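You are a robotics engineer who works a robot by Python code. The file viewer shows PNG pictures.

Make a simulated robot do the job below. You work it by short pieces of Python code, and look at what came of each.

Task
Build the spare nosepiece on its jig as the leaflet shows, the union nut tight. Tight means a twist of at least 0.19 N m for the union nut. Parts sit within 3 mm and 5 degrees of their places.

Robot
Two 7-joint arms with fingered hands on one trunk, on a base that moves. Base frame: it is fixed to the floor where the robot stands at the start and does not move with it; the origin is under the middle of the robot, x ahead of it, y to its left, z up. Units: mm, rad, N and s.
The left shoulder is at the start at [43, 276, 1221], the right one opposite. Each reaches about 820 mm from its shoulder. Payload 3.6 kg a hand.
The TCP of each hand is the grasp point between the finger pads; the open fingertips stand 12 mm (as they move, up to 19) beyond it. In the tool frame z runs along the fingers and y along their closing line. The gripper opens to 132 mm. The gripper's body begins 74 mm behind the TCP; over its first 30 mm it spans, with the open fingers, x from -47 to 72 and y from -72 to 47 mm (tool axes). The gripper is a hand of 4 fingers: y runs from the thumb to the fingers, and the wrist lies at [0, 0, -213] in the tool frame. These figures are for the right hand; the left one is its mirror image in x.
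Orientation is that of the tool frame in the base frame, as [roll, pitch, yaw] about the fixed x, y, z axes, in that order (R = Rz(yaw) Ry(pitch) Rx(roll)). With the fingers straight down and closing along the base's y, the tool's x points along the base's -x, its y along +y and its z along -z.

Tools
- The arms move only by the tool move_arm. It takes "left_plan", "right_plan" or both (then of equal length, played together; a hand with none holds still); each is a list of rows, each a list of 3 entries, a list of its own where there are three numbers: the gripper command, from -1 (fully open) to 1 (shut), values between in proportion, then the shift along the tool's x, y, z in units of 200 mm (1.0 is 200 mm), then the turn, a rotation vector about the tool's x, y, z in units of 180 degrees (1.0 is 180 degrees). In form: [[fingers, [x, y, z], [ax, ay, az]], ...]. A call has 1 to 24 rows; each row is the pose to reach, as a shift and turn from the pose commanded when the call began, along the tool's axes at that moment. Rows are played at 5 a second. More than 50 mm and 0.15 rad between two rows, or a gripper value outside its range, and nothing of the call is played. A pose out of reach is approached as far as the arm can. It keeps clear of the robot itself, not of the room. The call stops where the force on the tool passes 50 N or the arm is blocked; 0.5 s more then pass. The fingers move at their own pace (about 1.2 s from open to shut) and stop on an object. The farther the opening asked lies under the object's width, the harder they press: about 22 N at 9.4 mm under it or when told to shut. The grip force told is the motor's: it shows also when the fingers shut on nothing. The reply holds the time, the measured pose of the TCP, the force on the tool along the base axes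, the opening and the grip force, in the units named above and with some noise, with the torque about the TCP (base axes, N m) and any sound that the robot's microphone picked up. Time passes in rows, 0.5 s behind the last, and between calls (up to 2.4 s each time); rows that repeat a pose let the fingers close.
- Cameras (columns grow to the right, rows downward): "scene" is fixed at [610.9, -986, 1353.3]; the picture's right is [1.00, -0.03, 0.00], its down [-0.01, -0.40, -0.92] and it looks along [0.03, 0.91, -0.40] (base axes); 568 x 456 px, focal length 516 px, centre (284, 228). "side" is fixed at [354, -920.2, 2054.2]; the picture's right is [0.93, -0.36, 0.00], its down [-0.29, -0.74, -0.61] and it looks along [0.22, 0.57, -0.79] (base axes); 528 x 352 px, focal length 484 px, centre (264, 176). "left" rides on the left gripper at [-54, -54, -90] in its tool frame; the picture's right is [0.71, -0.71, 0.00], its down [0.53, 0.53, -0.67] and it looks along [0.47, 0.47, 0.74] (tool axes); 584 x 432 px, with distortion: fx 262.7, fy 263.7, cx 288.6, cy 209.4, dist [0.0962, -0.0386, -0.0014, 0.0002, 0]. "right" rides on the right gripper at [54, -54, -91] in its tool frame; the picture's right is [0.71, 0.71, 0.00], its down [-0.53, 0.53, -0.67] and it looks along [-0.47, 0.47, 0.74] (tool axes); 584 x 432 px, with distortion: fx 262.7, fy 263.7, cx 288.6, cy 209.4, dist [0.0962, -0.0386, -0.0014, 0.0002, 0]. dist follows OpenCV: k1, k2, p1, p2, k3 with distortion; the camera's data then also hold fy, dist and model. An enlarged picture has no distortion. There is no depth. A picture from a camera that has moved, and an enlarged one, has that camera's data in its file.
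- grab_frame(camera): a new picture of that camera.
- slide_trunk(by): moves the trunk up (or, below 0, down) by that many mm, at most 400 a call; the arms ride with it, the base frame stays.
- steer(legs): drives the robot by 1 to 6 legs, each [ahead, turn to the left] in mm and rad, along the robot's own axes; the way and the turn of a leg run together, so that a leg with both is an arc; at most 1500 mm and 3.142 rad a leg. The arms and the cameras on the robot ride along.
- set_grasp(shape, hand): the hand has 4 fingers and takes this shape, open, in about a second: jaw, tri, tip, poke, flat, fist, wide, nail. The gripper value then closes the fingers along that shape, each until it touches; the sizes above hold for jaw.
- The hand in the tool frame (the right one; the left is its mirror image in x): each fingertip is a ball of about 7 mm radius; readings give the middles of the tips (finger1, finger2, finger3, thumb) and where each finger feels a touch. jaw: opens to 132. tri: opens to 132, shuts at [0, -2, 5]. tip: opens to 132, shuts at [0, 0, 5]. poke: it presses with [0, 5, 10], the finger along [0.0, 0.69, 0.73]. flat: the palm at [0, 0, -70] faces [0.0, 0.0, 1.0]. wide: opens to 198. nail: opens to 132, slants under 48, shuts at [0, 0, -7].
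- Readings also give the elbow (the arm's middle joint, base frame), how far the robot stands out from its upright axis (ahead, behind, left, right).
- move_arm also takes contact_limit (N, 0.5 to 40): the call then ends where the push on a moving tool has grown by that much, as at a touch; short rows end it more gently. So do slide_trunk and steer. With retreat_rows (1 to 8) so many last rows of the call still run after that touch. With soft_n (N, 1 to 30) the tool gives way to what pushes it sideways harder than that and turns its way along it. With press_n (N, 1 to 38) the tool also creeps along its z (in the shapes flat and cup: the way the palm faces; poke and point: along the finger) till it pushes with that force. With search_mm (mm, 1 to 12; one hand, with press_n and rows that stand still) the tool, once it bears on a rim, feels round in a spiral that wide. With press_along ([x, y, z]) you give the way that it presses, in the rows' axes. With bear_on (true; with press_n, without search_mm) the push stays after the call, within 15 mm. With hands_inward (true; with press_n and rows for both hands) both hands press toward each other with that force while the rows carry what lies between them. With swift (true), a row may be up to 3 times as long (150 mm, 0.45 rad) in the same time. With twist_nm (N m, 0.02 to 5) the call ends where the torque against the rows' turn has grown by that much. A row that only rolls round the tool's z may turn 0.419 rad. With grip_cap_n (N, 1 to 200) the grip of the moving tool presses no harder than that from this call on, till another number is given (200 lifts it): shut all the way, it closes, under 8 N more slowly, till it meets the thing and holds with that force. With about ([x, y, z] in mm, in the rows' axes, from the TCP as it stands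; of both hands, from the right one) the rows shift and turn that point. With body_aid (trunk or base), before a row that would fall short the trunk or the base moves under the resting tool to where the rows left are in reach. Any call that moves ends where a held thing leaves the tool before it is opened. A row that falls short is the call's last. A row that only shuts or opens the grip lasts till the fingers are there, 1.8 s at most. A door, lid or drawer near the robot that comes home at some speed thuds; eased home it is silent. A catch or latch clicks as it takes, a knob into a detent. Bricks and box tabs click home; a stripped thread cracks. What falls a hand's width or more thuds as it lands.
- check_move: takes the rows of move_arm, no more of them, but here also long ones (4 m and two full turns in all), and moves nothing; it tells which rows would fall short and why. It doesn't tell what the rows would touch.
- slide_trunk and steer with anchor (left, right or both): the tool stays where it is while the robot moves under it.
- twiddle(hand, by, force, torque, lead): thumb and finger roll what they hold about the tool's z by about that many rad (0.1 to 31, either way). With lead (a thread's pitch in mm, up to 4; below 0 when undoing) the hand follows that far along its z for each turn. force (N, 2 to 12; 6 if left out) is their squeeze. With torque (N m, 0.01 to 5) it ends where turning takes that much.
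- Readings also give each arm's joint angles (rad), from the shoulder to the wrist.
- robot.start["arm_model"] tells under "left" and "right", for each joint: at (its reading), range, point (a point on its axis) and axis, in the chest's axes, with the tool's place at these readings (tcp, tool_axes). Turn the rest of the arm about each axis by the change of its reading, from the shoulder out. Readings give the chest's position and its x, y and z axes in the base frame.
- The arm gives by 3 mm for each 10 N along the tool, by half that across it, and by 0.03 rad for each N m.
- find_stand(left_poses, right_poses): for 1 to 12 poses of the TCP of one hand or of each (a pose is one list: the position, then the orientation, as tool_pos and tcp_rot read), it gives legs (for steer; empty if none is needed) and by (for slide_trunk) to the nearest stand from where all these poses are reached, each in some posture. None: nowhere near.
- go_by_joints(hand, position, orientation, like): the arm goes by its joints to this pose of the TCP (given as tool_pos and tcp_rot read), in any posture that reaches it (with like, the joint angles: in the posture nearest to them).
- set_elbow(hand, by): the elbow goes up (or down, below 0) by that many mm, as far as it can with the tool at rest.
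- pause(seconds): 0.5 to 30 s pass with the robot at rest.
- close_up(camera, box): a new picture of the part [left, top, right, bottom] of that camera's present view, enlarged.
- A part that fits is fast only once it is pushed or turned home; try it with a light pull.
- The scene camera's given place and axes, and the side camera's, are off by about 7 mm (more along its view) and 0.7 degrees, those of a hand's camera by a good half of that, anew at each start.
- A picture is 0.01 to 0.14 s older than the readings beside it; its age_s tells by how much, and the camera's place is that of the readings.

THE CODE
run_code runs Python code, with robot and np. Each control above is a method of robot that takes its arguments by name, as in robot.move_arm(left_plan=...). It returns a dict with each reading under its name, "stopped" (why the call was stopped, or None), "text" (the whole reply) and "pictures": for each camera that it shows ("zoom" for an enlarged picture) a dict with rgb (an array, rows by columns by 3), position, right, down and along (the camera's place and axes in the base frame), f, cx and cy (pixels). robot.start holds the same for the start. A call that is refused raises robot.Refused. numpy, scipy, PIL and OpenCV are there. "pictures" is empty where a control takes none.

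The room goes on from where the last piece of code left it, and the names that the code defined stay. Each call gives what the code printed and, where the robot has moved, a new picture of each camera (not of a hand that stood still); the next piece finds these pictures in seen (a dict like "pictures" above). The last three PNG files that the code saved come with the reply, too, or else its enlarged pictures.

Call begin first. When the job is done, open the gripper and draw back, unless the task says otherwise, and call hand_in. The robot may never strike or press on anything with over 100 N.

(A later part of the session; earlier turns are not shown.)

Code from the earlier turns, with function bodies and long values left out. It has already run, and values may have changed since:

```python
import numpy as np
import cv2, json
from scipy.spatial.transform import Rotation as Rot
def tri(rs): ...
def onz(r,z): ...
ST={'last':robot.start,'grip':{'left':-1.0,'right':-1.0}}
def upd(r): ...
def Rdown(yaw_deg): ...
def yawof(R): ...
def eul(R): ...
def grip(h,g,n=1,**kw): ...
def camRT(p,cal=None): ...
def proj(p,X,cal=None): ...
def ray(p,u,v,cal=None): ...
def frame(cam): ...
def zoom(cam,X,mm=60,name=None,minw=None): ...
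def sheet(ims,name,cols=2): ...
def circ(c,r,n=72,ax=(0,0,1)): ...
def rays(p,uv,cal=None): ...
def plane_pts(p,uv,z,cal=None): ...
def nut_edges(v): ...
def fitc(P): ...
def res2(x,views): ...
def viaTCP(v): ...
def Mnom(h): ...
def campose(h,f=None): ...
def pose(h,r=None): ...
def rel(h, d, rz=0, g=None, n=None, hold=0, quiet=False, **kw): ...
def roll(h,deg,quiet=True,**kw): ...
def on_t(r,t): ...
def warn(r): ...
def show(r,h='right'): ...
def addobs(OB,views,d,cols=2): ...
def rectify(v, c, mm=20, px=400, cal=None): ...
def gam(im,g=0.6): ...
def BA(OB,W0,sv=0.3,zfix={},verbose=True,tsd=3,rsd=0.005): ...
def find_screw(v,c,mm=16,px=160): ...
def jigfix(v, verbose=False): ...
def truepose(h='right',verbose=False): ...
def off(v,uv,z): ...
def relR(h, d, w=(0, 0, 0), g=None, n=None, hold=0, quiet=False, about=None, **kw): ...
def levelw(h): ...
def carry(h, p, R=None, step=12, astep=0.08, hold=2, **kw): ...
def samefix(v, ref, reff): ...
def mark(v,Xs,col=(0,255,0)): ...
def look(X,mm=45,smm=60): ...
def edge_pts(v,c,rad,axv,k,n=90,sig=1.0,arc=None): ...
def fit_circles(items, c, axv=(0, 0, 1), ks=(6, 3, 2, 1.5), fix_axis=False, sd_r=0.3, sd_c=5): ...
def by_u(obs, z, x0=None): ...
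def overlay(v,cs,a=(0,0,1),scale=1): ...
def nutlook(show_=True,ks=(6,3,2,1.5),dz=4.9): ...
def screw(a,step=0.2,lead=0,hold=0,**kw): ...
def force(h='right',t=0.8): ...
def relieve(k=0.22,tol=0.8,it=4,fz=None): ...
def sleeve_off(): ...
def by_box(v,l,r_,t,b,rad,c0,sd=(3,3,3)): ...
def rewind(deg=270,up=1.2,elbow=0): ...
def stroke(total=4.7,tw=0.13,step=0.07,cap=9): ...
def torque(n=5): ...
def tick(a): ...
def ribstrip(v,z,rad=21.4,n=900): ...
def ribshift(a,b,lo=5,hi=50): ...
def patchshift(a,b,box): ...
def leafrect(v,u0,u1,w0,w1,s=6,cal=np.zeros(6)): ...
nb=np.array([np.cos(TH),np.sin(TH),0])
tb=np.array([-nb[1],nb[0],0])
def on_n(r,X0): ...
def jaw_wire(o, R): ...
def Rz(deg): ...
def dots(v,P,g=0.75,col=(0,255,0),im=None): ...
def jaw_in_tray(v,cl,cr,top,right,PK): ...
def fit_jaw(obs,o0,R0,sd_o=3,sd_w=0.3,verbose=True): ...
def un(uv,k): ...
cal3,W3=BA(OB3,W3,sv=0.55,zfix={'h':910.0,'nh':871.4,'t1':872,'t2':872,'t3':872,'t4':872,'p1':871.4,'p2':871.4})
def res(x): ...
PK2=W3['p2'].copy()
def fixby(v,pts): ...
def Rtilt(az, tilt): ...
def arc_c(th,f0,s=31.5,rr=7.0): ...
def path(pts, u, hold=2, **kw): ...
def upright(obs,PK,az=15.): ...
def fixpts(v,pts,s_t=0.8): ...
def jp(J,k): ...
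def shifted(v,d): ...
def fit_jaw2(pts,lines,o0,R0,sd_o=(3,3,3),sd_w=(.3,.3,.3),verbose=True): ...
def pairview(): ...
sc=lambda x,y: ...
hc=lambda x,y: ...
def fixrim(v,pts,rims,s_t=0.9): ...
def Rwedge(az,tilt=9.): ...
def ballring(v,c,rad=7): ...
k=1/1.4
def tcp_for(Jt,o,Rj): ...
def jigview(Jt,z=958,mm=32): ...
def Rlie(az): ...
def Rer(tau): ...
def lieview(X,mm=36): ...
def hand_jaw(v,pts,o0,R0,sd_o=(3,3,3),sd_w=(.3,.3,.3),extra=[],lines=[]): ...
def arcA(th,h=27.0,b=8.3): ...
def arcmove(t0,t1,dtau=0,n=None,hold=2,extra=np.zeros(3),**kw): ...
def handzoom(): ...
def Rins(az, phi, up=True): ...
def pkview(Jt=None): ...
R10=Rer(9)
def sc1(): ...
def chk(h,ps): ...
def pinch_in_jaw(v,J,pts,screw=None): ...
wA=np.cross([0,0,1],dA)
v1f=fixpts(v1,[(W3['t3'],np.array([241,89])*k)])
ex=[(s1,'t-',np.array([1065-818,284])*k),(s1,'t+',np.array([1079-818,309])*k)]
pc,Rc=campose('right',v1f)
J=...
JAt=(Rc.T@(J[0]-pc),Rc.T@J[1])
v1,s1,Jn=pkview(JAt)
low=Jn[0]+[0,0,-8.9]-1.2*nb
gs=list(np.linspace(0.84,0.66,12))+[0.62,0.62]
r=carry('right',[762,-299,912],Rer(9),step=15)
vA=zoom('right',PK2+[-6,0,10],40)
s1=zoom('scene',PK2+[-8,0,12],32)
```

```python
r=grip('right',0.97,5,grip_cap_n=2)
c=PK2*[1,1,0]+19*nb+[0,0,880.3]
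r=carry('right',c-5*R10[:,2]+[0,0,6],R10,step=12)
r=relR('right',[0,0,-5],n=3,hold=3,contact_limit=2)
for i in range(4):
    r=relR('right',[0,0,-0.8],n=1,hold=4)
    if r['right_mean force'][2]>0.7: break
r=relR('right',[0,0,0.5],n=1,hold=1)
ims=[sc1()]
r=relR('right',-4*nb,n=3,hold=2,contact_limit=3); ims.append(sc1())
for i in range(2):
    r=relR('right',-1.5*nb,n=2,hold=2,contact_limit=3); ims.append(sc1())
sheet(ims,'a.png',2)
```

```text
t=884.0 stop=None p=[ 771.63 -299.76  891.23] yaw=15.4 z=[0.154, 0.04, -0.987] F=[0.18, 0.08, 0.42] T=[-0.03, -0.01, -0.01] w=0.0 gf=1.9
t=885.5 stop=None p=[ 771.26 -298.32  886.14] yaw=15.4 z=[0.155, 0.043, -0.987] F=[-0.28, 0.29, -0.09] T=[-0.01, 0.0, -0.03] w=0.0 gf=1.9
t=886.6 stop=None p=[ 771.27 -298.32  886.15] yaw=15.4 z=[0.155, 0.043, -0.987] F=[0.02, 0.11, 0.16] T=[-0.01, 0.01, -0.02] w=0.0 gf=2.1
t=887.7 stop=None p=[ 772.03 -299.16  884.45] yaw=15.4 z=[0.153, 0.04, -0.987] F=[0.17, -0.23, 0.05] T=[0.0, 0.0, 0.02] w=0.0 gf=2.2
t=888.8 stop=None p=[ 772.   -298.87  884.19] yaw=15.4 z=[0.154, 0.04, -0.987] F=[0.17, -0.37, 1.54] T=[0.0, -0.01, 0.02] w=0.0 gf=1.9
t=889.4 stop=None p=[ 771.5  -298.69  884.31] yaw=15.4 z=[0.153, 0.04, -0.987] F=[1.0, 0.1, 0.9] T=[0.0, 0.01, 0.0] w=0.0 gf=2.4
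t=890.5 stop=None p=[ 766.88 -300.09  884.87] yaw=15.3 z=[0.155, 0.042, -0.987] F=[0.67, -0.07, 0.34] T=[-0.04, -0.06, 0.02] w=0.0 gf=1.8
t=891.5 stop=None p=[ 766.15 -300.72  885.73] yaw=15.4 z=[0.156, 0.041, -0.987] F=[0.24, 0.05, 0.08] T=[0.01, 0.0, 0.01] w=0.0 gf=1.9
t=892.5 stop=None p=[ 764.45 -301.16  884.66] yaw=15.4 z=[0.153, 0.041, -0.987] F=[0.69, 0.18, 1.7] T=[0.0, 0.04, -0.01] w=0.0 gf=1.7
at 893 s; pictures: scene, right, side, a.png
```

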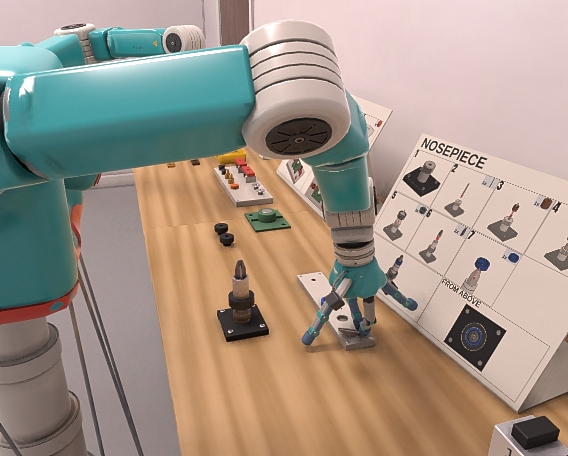

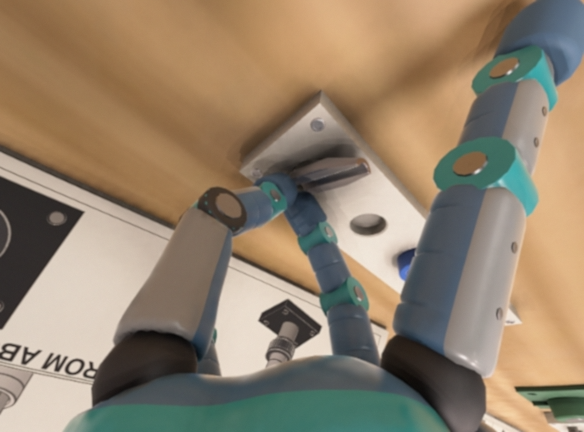

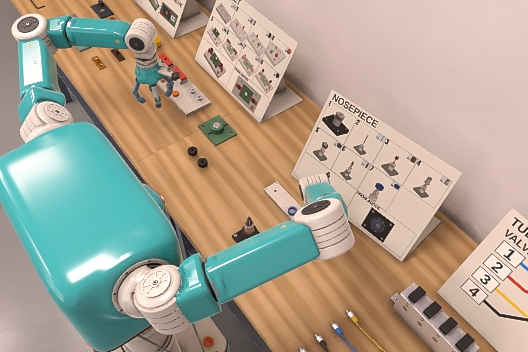

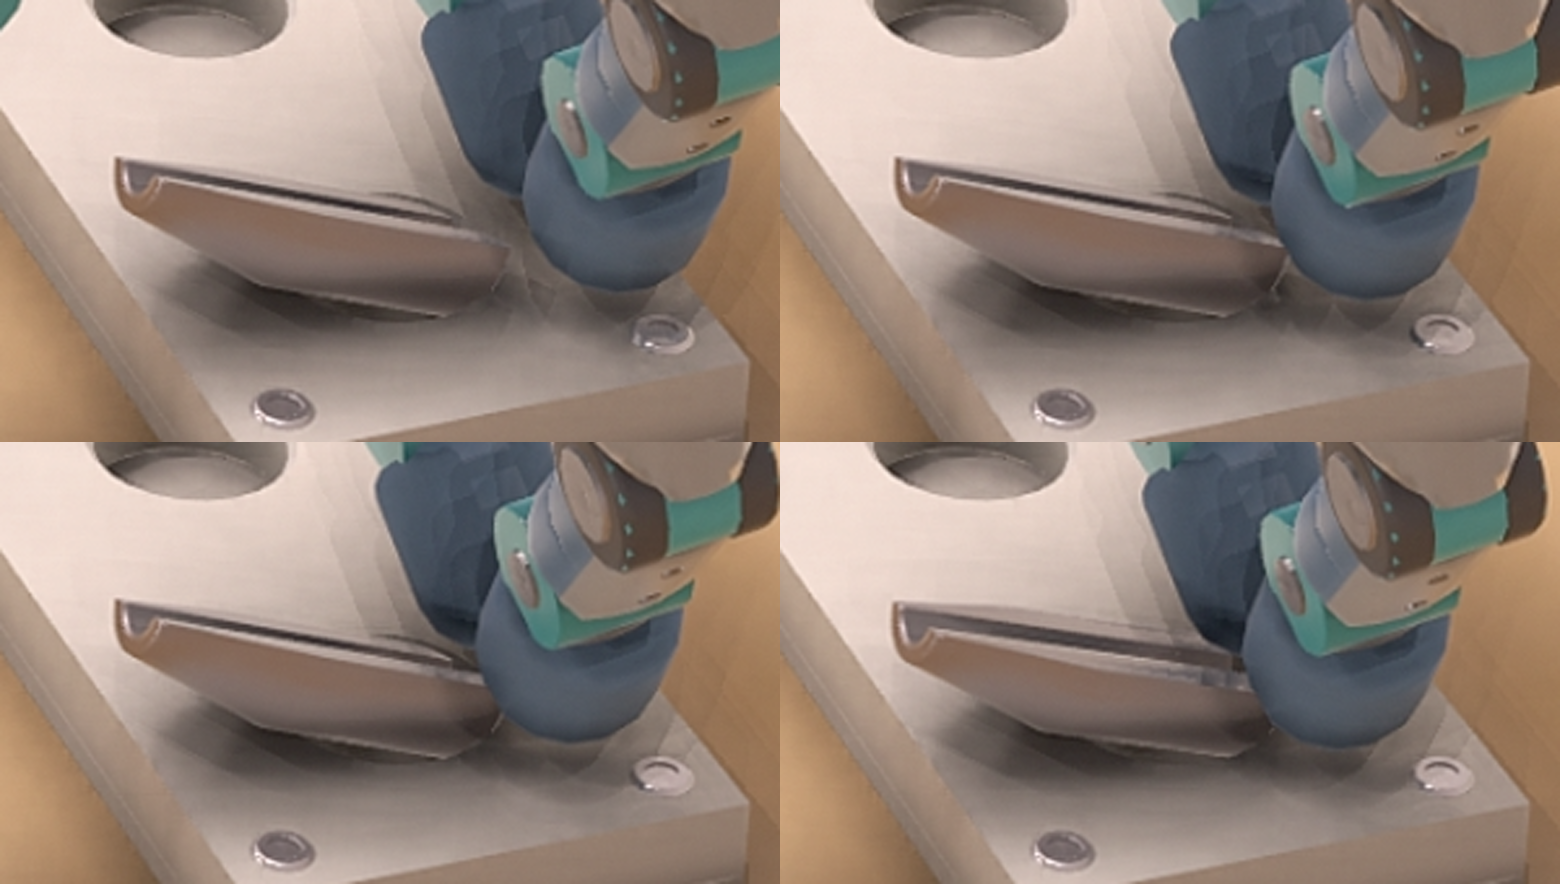

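```python
r=relR('right',1.0*tb+[0,0,0.2],n=1,hold=1)
ims=[]
for i in range(4):
    r=relR('right',-1.1*nb,n=2,hold=2,contact_limit=3); ims.append(sc1())
sheet(ims,'a.png',2)
```

```text
t=893.0 stop=None p=[ 764.44 -298.48  884.49] yaw=15.4 z=[0.154, 0.041, -0.987] F=[0.4, 0.4, -1.3] T=[0.0, 0.02, 0.0] w=0.0 gf=1.6
t=894.0 stop=None p=[ 762.77 -300.61  885.59] yaw=15.4 z=[0.152, 0.041, -0.987] F=[0.11, 0.39, 0.13] T=[0.0, -0.01, 0.02] w=0.0 gf=2.8
t=895.0 stop=None p=[ 762.23 -300.03  884.58] yaw=15.4 z=[0.153, 0.04, -0.987] F=[-0.54, -0.31, 0.17] T=[0.01, 0.04, -0.04] w=0.0 gf=2.0
t=896.0 stop=None p=[ 760.62 -300.74  885.24] yaw=15.4 z=[0.154, 0.04, -0.987] F=[0.08, -0.06, 0.15] T=[0.01, -0.02, 0.01] w=0.0 gf=2.2
t=897.1 stop=None p=[ 760.21 -301.24  885.23] yaw=15.4 z=[0.154, 0.04, -0.987] F=[0.35, -0.01, 0.47] T=[0.0, 0.0, 0.02] w=0.0 gf=1.9
at 897 s; pictures: scene, right, side, a.png
```

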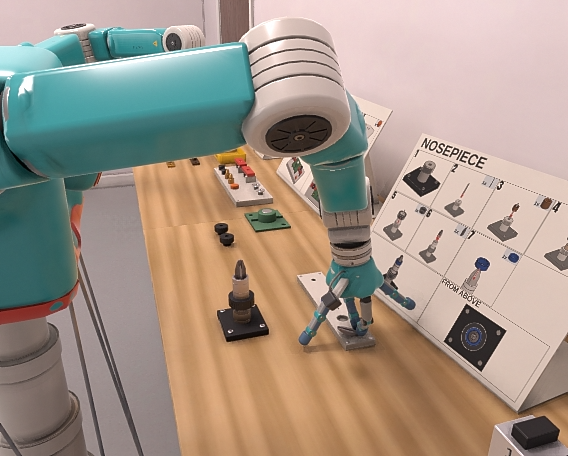

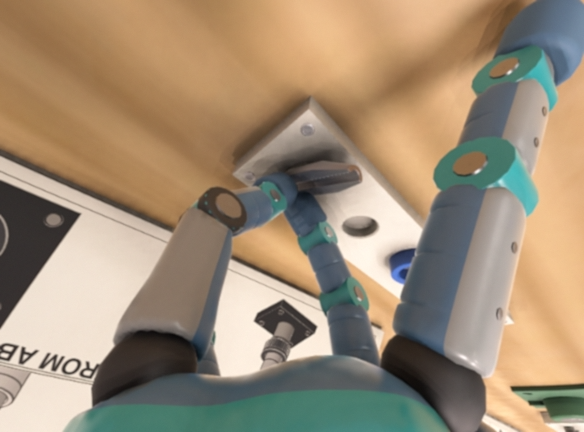

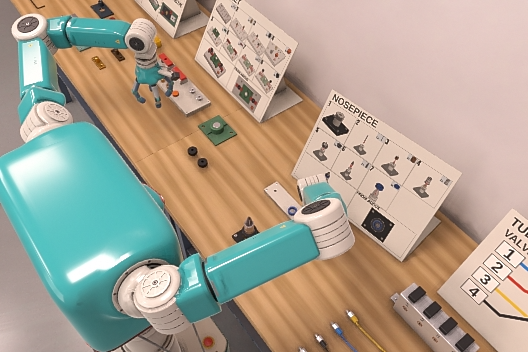

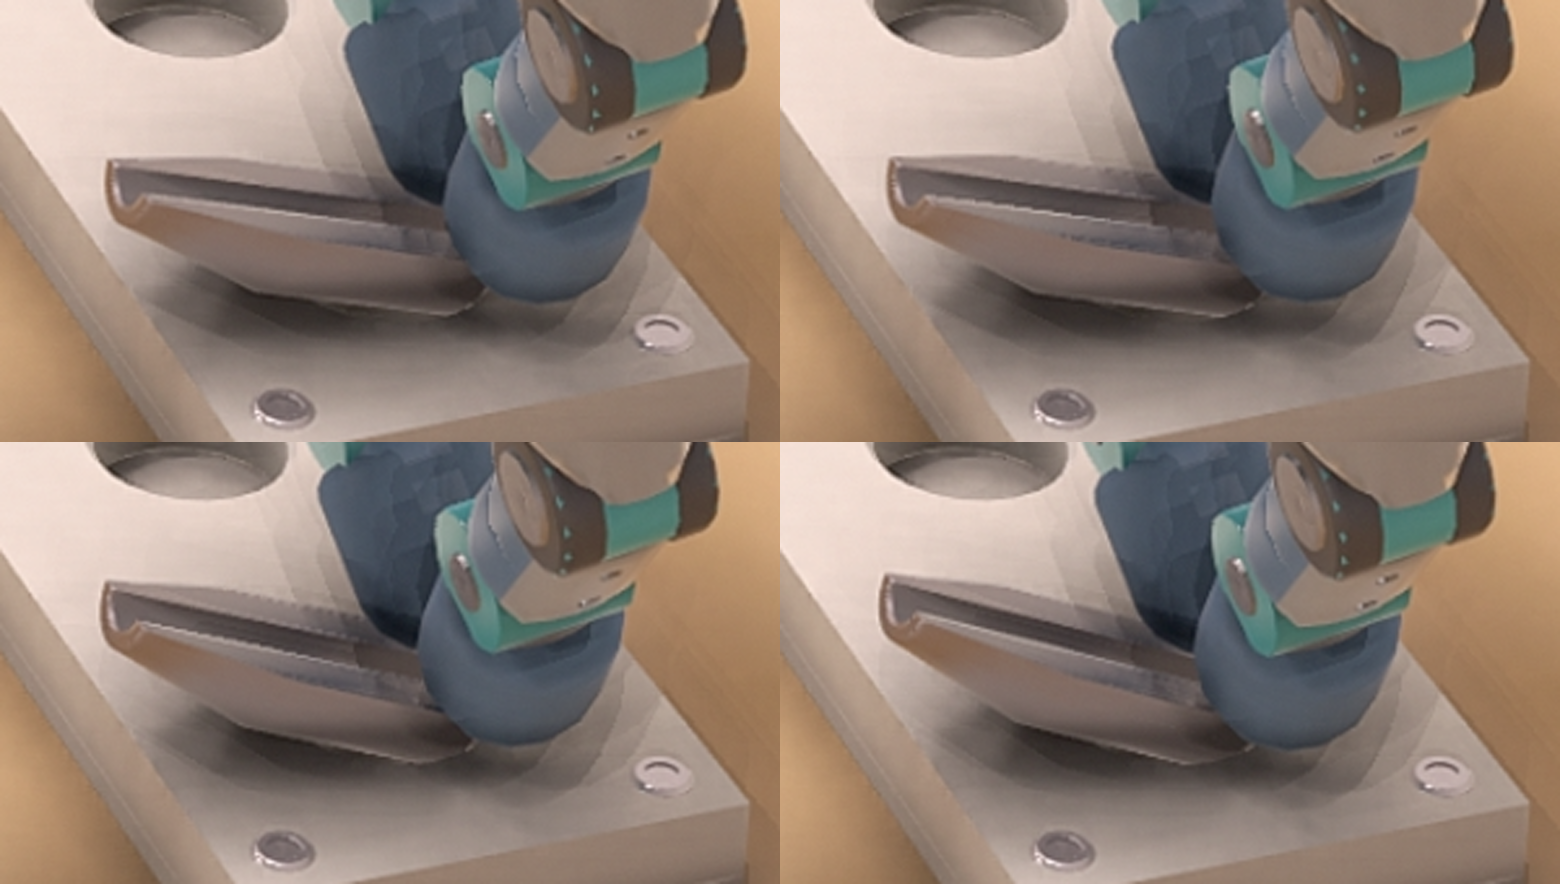

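```python
ims=[]
for i in range(3):
    r=relR('right',[0,0,-0.7],n=1,hold=4); ims.append(sc1())
    if r['right_mean force'][2]>1.5: break
r=relR('right',[0,0,4],n=8,hold=2); ims.append(sc1())
sheet(ims,'a.png',2)
```

```text
t=898.2 stop=None p=[ 759.39 -299.49  884.54] yaw=15.4 z=[0.154, 0.042, -0.987] F=[0.09, -0.38, 0.59] T=[-0.03, -0.04, 0.02] w=0.0 gf=1.4
t=899.3 stop=None p=[ 759.4  -299.5   884.54] yaw=15.4 z=[0.154, 0.042, -0.987] F=[0.32, 0.15, 0.3] T=[0.01, 0.0, -0.03] w=0.0 gf=2.0
t=900.4 stop=None p=[ 759.48 -299.82  884.5 ] yaw=15.4 z=[0.154, 0.043, -0.987] F=[-0.65, 0.24, 2.43] T=[-0.02, 0.01, -0.01] w=0.0 gf=1.8
t=902.5 stop=None p=[ 759.21 -300.32  888.06] yaw=15.4 z=[0.153, 0.042, -0.987] F=[0.13, 0.12, 0.01] T=[0.0, -0.01, 0.06] w=0.0 gf=1.5
at 903 s; pictures: scene, side, a.png
```

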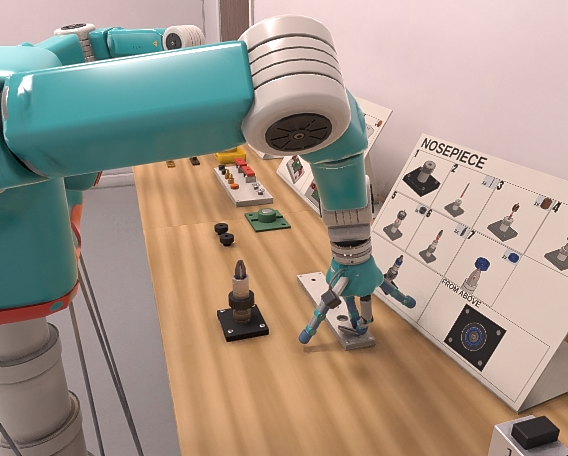

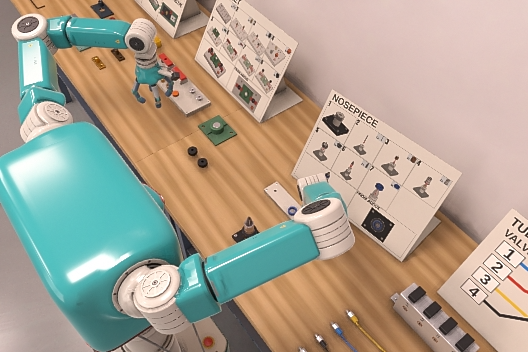

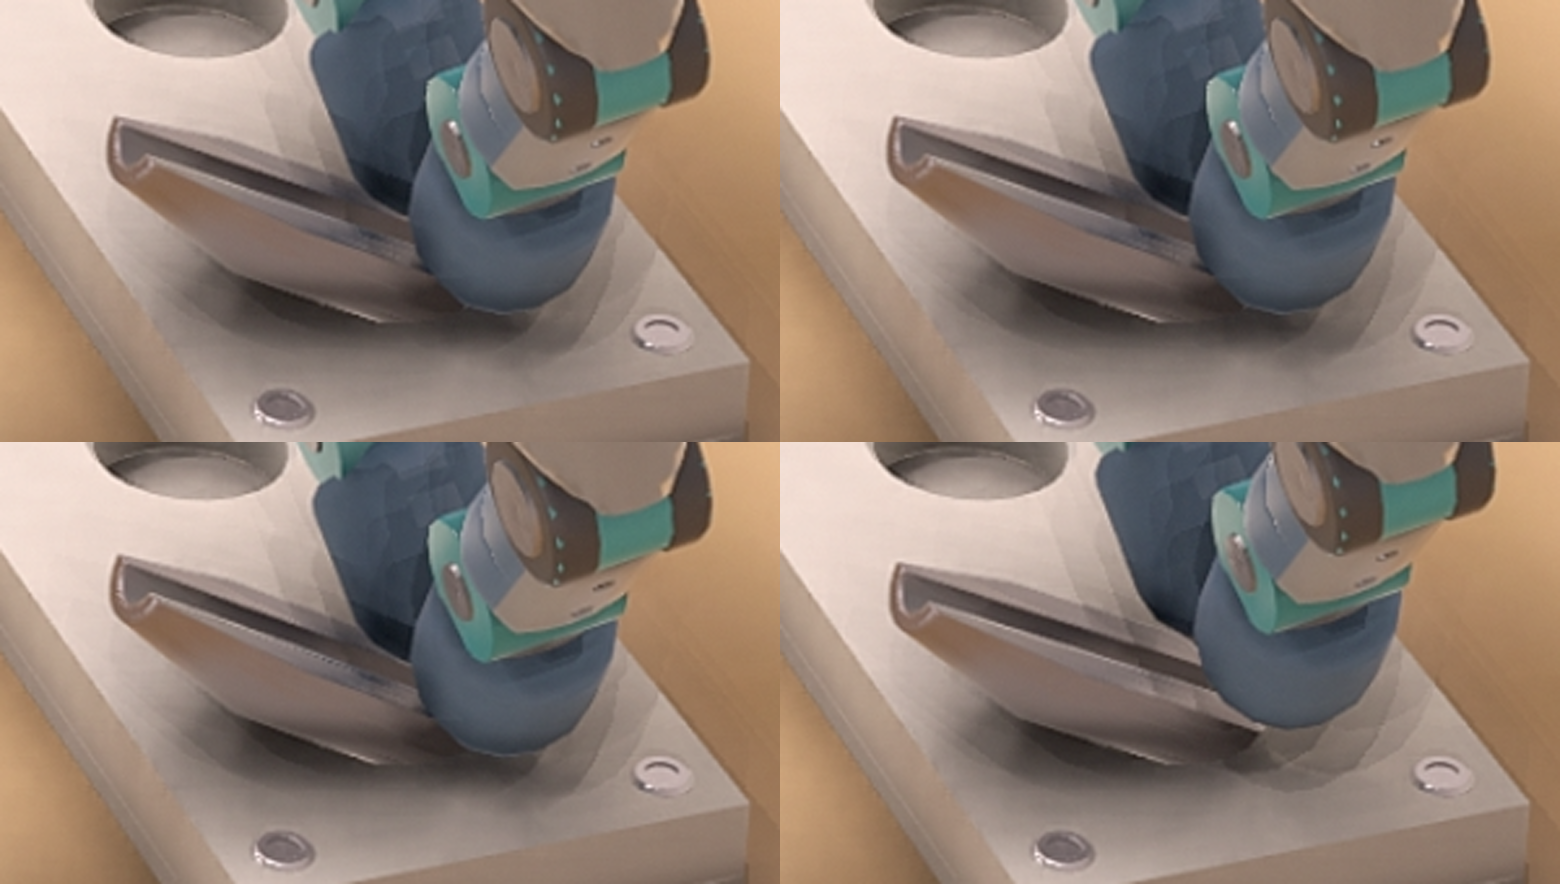

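```python
r=relR('right',2*nb+[0,0,22],n=5,hold=3)
vA=zoom('right',PK2+[-6,0,10],40); s1=zoom('scene',PK2+[-8,0,12],32)
sheet([cv2.resize(dots(v,np.vstack([[W3['t3']],[W3['t4']]])),None,fx=1.4,fy=1.4,interpolation=cv2.INTER_CUBIC) for v in (vA,s1)],'a.png',2)
```

```text
t=904.2 stop=None p=[ 761.  -301.   907.8] yaw=15.4 z=[0.153, 0.041, -0.987] F=[-0.11, -0.22, 0.0] T=[0.0, -0.01, -0.02] w=0.0 gf=2.4
at 904 s; pictures: scene, right, side, a.png
```

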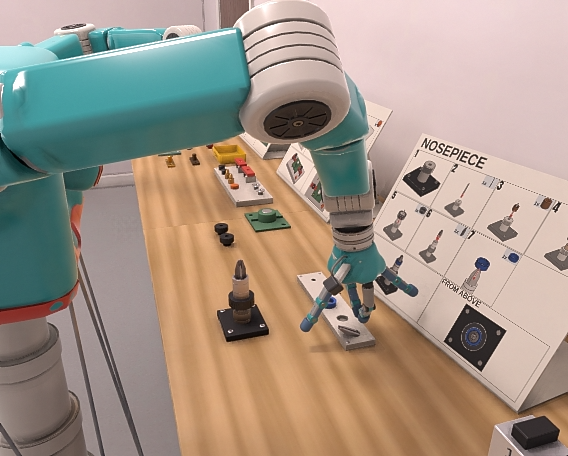

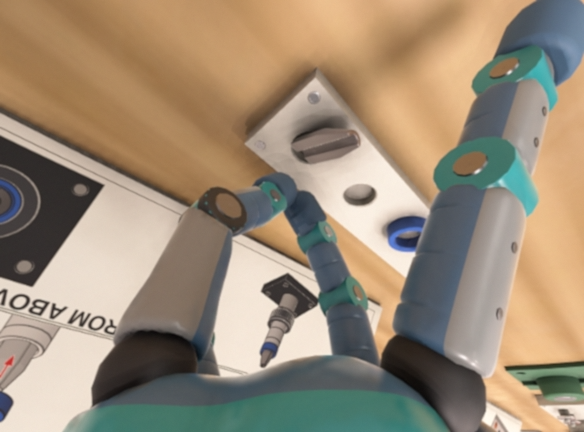

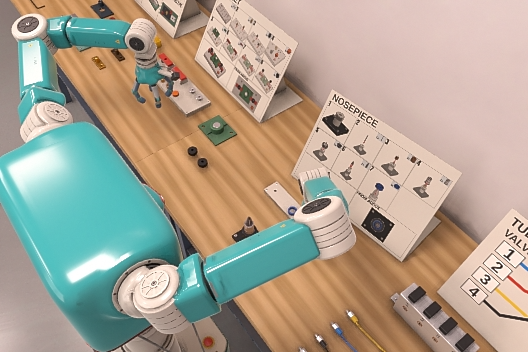

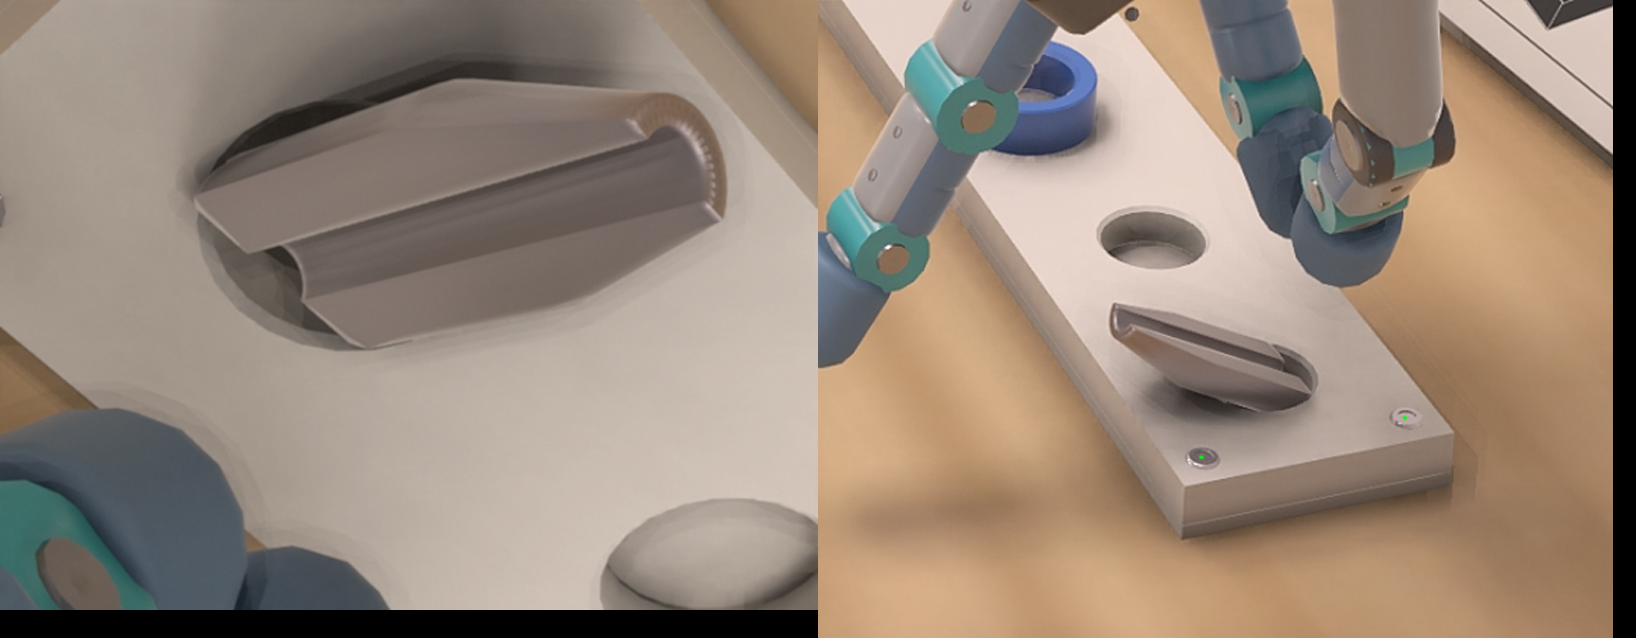

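```python
vAf=fixrim(vA,[],[(PK2*[1,1,0]+[0,0,871.4],10.2,(196*k,None,96*k,351*k))])
ex=[(s1,'t-',np.array([1114-818,304])*k),(s1,'t+',np.array([1129-818,334])*k),(s1,'b+',np.array([1311-818,391])*k)]
J=hand_jaw(vAf,{'t+':(625,117),'t-':(722,221),'s-':(580,298),'b-':(368,348),'b+':(194,200)},np.array([757.7,-300.7,872.5]),Rot.from_rotvec(-wA*np.radians(27)).as_matrix()@Rlie(195.),sd_o=(3,3,1),sd_w=(.1,.1,.1),extra=ex)
JA=J; low=J[0]+9*J[1][:,0]; print('foot lower edge n,t,z',(low-PK2)@nb,(low-PK2)@tb,low[2],'az',np.degrees(np.arctan2(J[1][1,2],J[1][0,2]))%360,'roll',np.degrees(J[1][2,1]))
tipA=JA[0]+35*JA[1][:,2]; print('tip n,t,z',(tipA-PK2)@nb,(tipA-PK2)@tb,tipA[2])
for uv in ((1183,487),(1075,330)):
    X=onz(ray(s1,(uv[0]-818)*k,uv[1]*k),871.4); print('edge',(X-PK2)@nb,(X-PK2)@tb)
Z=np.array([0,0,1.]); a41=np.radians(41)
zt=np.sin(a41)*nb-np.cos(a41)*Z; yt=-np.cos(a41)*nb-np.sin(a41)*Z; R41=np.c_[np.cross(yt,zt),yt,zt]
cA=PK2*[1,1,0]-17.7*nb+((tipA-PK2)@tb)*tb+[0,0,889.6]
r=grip('right',0.61,3)
r=carry('right',[720,-312,960],Rdown(60),step=20,astep=0.11)
r=carry('right',[712,-315,960],Rdown(105.25),step=20,astep=0.11)
r=carry('right',cA-5*zt-14*nb+[0,0,30],R41,step=15,astep=0.09); print(r['right_elbow'],r['right_joint angles'])
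r=carry('right',cA-5*zt-12*nb+[0,0,4],R41,step=10,contact_limit=3); print(r['right_fingertips'])
def tv():
    vA=zoom('right',PK2-20*nb+[0,0,12],40); s1=zoom('scene',PK2+[-18,-4,16],32); return vA,s1
vA,s1=tv(); p,R=pose('right'); tips=np.array(r['right_fingertips'])@R.T+p
sheet([cv2.resize(dots(v,np.vstack([jaw_wire(*JA)[38:],[W3['t3']],ballring(v,tips[1],8),ballring(v,tips[3],8)])),None,fx=1.4,fy=1.4) for v in (vA,s1)],'a.png',2)
```

```text
shift [ 0.79  1.31 -0.5 ] res [ 0.    1.91 -2.  ]
foot [ 757.9 -301.   872.7] incl 26.7 | pinch centre in jaw (back,side,h) [-28.6   1.9   8.9] closing line in jaw [-0.06 -1.    0.04]
foot lower edge n,t,z 1.3106300997103562 -0.7596374850607299 864.730436880452 az 192.76832397419898 roll 4.14606053020311
tip n,t,z -25.871826062025207 1.1481086683199433 888.4680564247445
edge -25.340085485713935 -25.080861681144352
edge -25.081976165812453 22.641230461053365
t=908.3 stop=None p=[ 719.4  -311.95  960.73] yaw=59.7 z=[0.004, 0.003, -1.0] F=[-0.12, 0.04, 0.22] T=[-0.02, -0.02, 0.0] w=24.7 gf=0.0
t=911.0 stop=None p=[ 713.25 -314.19  961.21] yaw=105.1 z=[-0.004, -0.002, -1.0] F=[-0.02, 0.29, -0.1] T=[0.0, -0.02, 0.06] w=24.7 gf=0.1
t=914.1 stop=None p=[ 718.2  -310.18  923.32] yaw=105.4 z=[0.633, 0.171, -0.755] F=[-0.45, -0.03, -0.5] T=[0.01, 0.0, 0.06] w=24.7 gf=0.1
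[634.0, -565.1, 1270.4] [1.613, 0.822, -2.007, 2.126, -2.611, 1.141, 2.105]
t=915.8 stop=None p=[ 721.92 -309.53  897.5 ] yaw=105.5 z=[0.634, 0.171, -0.754] F=[0.0, 0.24, -0.31] T=[0.01, -0.02, -0.01] w=24.7 gf=0.1
[[95.7, 0.8, -9.8], [0.1, 18.7, 4.5], [-96.0, -0.2, -9.9], [0.3, -18.3, 4.8]]
at 916 s; pictures: scene, right, side, a.png
```

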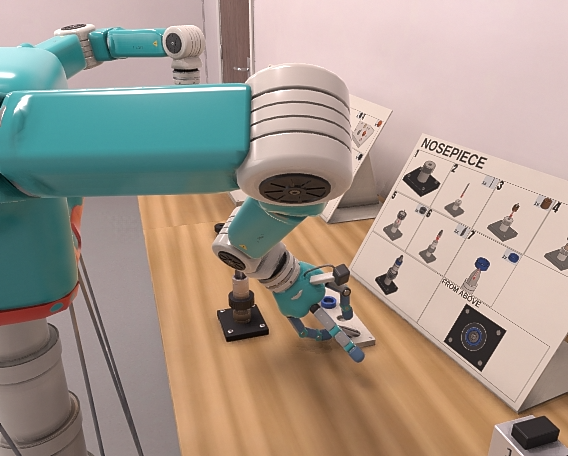

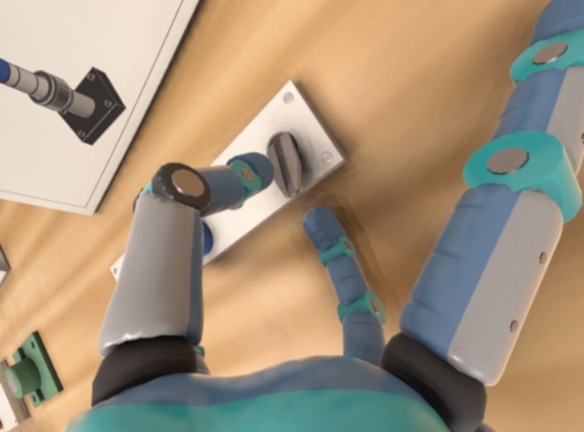

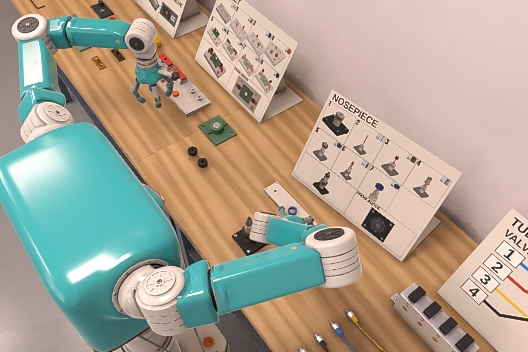

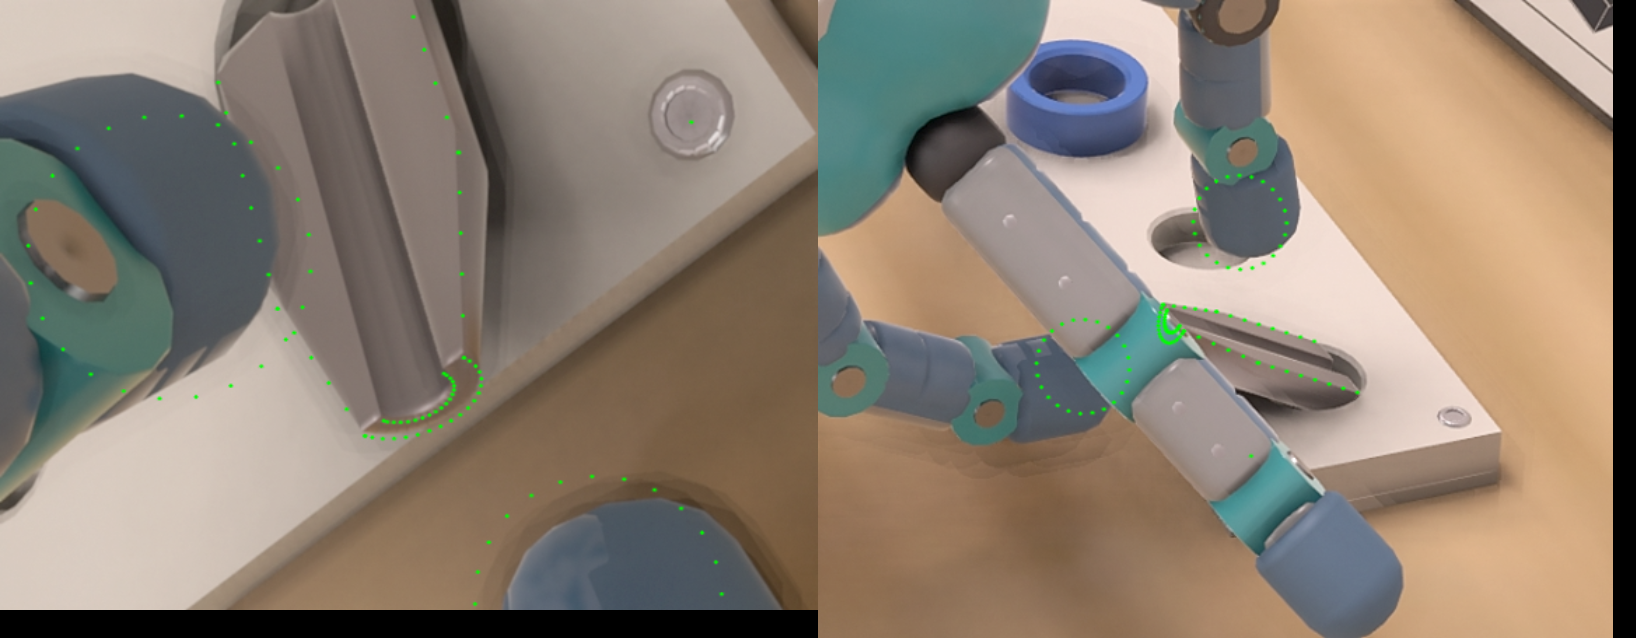

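```python
vAf=fixpts(vA,[(W3['t3'],np.array([692,114])*k),(jp(JA,'t-'),np.array([362,431])*k),(jp(JA,'t+'),np.array([461,354])*k)])
pc,Rc=campose('right',vAf); d=cA-(pc+5*Rc[:,2]); print(d@nb,d@tb,d[2])
r=relR('right',d-7*nb,n=3,hold=1,contact_limit=2)
r=relR('right',6*nb,n=4,hold=3,contact_limit=1.5); print(r.get('right_touch'))
vA,s1=tv(); p,R=pose('right'); tips=np.array(r['right_fingertips'])@R.T+p
sheet([cv2.resize(dots(v,np.vstack([jaw_wire(*JA)[38:],[W3['t3']]])),None,fx=1.4,fy=1.4) for v in (vA,s1)],'a.png',2)
```

```text
shift [-0.25  0.44 -1.  ] res [-0.62  0.8   0.07  0.23  0.54 -0.94]
10.703542687133694 -0.39790785228480774 -3.1361566793684688
t=916.9 stop=None p=[ 724.86 -308.86  894.17] yaw=105.6 z=[0.633, 0.172, -0.755] F=[0.7, -0.2, 0.1] T=[0.02, 0.0, 0.0] w=24.7 gf=0.1
t=918.4 stop=None p=[ 730.99 -306.82  894.5 ] yaw=105.5 z=[0.633, 0.172, -0.755] F=[0.18, -0.44, -0.2] T=[0.01, 0.0, -0.03] w=24.7 gf=0.1
None
at 918 s; pictures: scene, right, side, a.png
```

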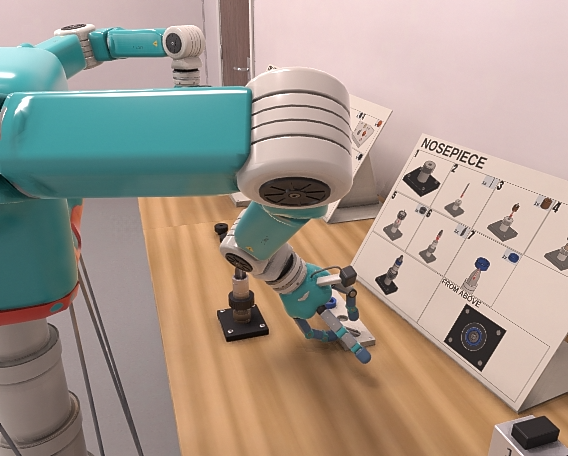

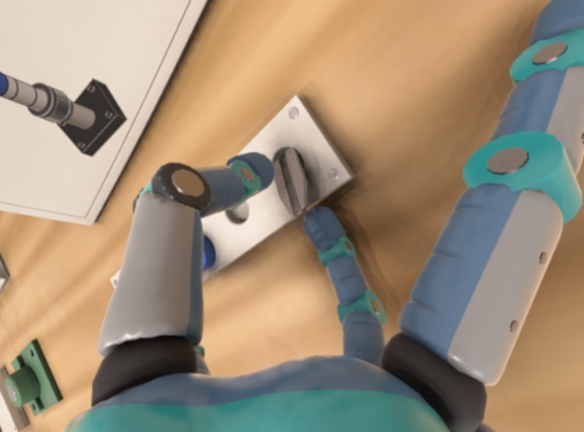

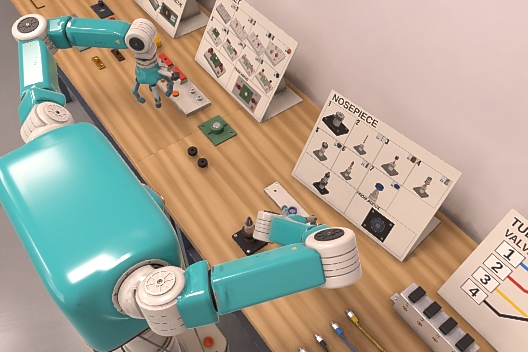

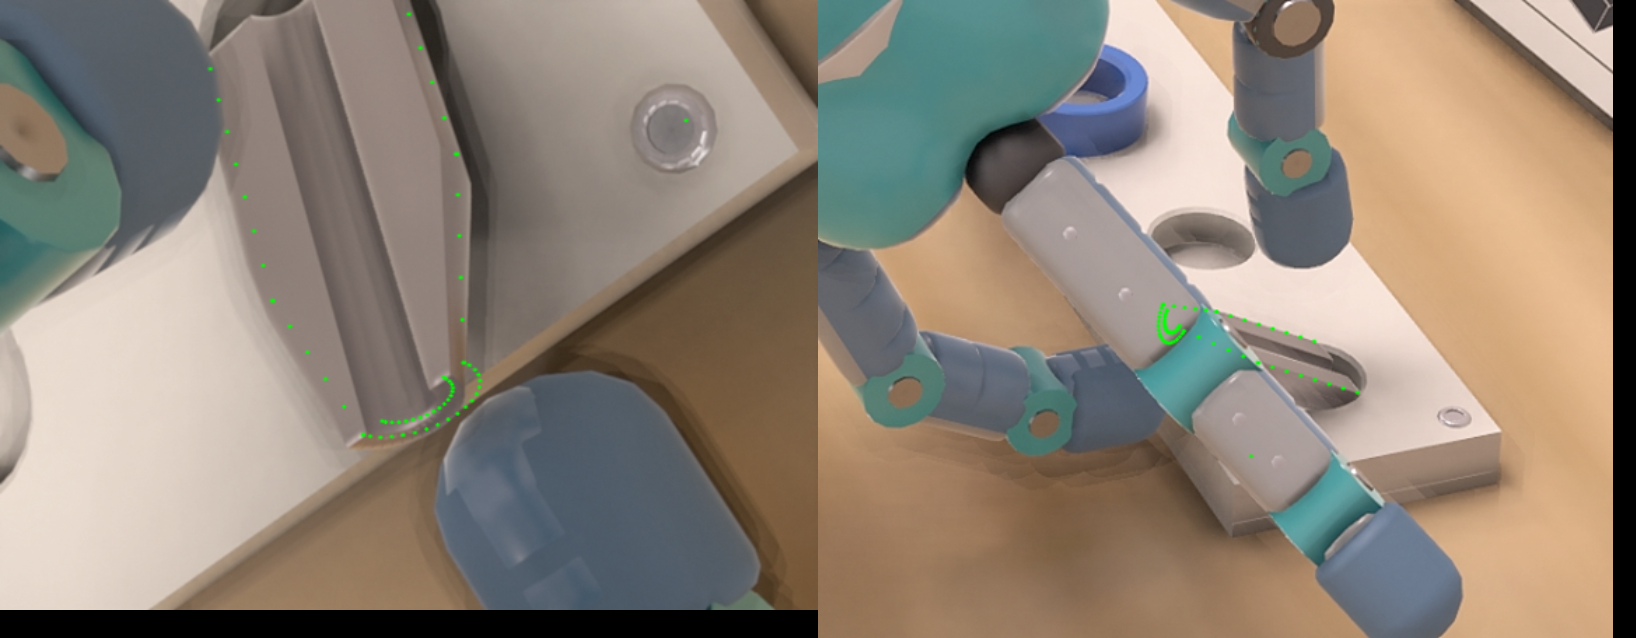

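```python
vAf=fixpts(vA,[(W3['t3'],np.array([674,129])*k),(jp(JA,'t-'),np.array([347,447])*k),(jp(JA,'t+'),np.array([448,368])*k)],s_t=1.2)
pc,Rc=campose('right',vAf); d=cA-(pc+5*Rc[:,2]); print(d@nb,d@tb,d[2])
f2=pc+Rc@[0,18.7,5]; print('finger2 in jaw',JA[1].T@(f2-JA[0]),'n,z',(f2-PK2)@nb,f2[2])
r=relR('right',d,n=3,hold=3,contact_limit=1.5); print(r.get('right_touch'))
vA,s1=tv(); s2=zoom('side',PK2+[-18,-4,16],40)
sheet([cv2.resize(dots(v,np.vstack([[W3['t3']]])),None,fx=1.4,fy=1.4) for v in (vA,s1)],'a.png',2)
```

```text
shift [ 0.21 -0.58 -1.29] res [-0.74 -0.97  0.46 -1.9   0.32  2.7 ]
1.028652297119561 0.5134688490398881 0.17291193327207566
finger2 in jaw [13.25 -0.2  36.12] n,z -32.840319261771555 877.1573385866755
t=919.8 stop=None p=[ 731.55 -306.98  893.41] yaw=105.5 z=[0.632, 0.172, -0.755] F=[0.18, 0.0, -0.02] T=[-0.01, -0.03, -0.03] w=24.7 gf=0.2
None
at 920 s; pictures: scene, side, a.png
```

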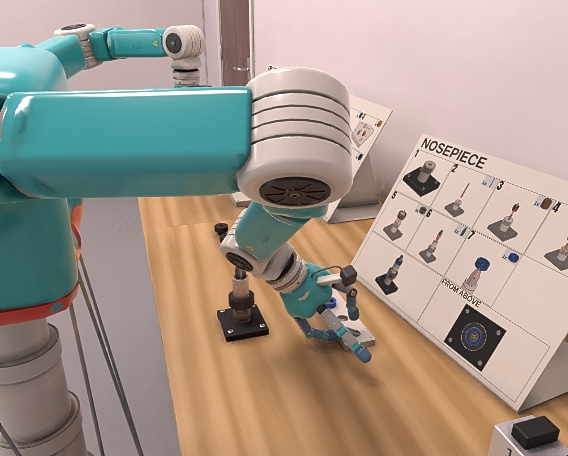

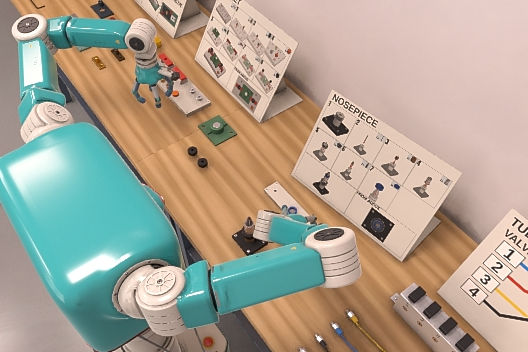

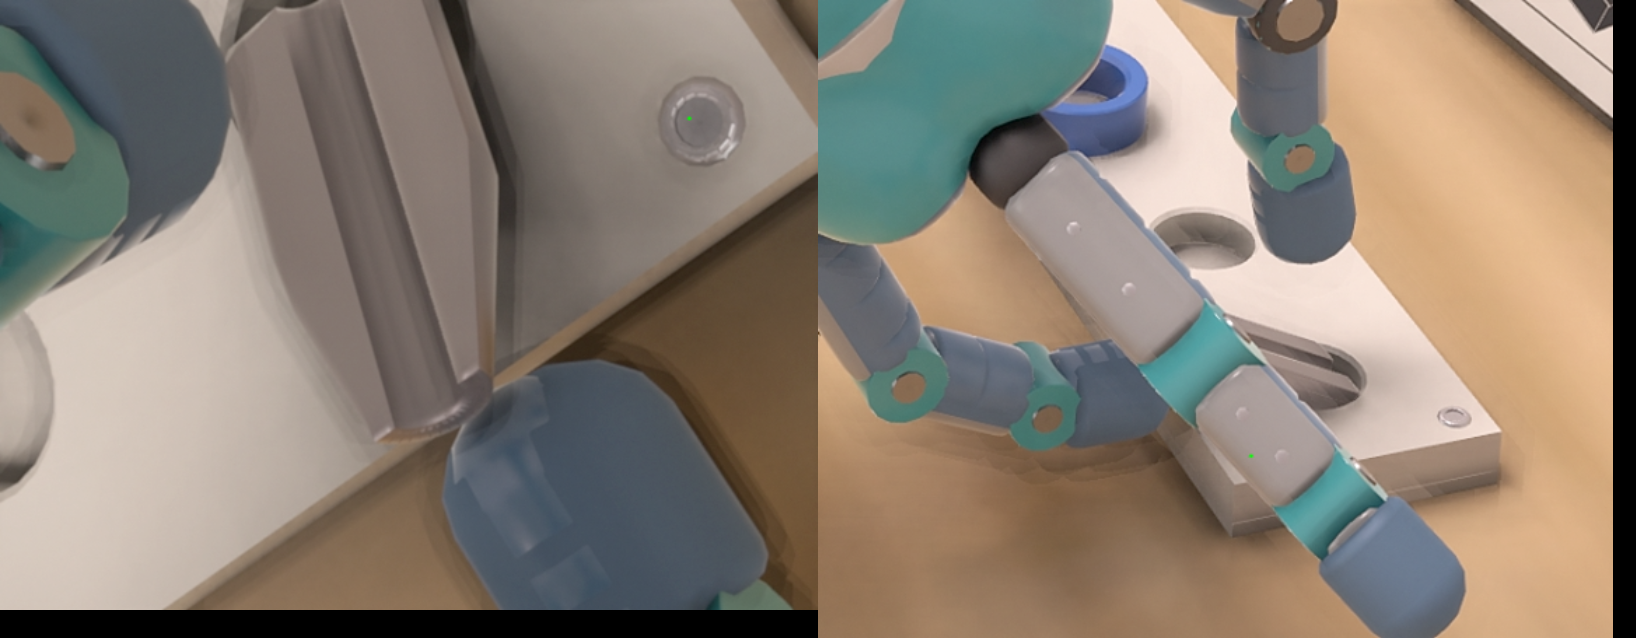

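```python
r=relR('right',1.0*nb+[0,0,0.2],n=2,hold=2,contact_limit=1.5); print(r.get('right_touch'))
ims=[cv2.resize(gam(handzoom()['rgb'],.8),None,fx=1.4,fy=1.4)]
for g in (0.68,0.75,0.82):
    r=grip('right',g,4,grip_cap_n=5); show(r,'right'); print(r.get('right_touch'),r['right_fingertips'])
    ims.append(cv2.resize(gam(handzoom()['rgb'],.8),None,fx=1.4,fy=1.4))
    if g==0.75: break
ims.append(cv2.resize(gam(tv()[1]['rgb'],.8),None,fx=1.4,fy=1.4))
sheet(ims,'a.png',2)
```

```text
t=920.8 stop=None p=[ 732.28 -305.81  893.21] yaw=105.4 z=[0.634, 0.171, -0.754] F=[-0.14, 0.18, 0.29] T=[-0.01, 0.04, 0.02] w=24.7 gf=0.0
None
t=921.9 stop=None p=[ 732.28 -305.81  893.11] yaw=105.4 z=[0.634, 0.171, -0.754] F=[-0.1, 0.05, 0.06] T=[0.0, 0.01, -0.01] w=20.9 gf=0.0
None [[95.6, 0.2, -9.1], [-0.8, 17.5, 5.4], [-92.1, -0.2, -5.5], [-0.6, -17.1, 4.8]]
t=923.2 stop=None p=[ 732.18 -305.91  893.21] yaw=105.4 z=[0.634, 0.171, -0.754] F=[-0.19, -0.02, -0.06] T=[-0.02, 0.02, -0.01] w=14.0 gf=0.0
None [[91.9, -0.5, -5.7], [-0.2, 15.9, 6.0], [-96.2, 0.5, -9.5], [-0.1, -14.5, 6.2]]
at 923 s; pictures: scene, right, side, a.png
```

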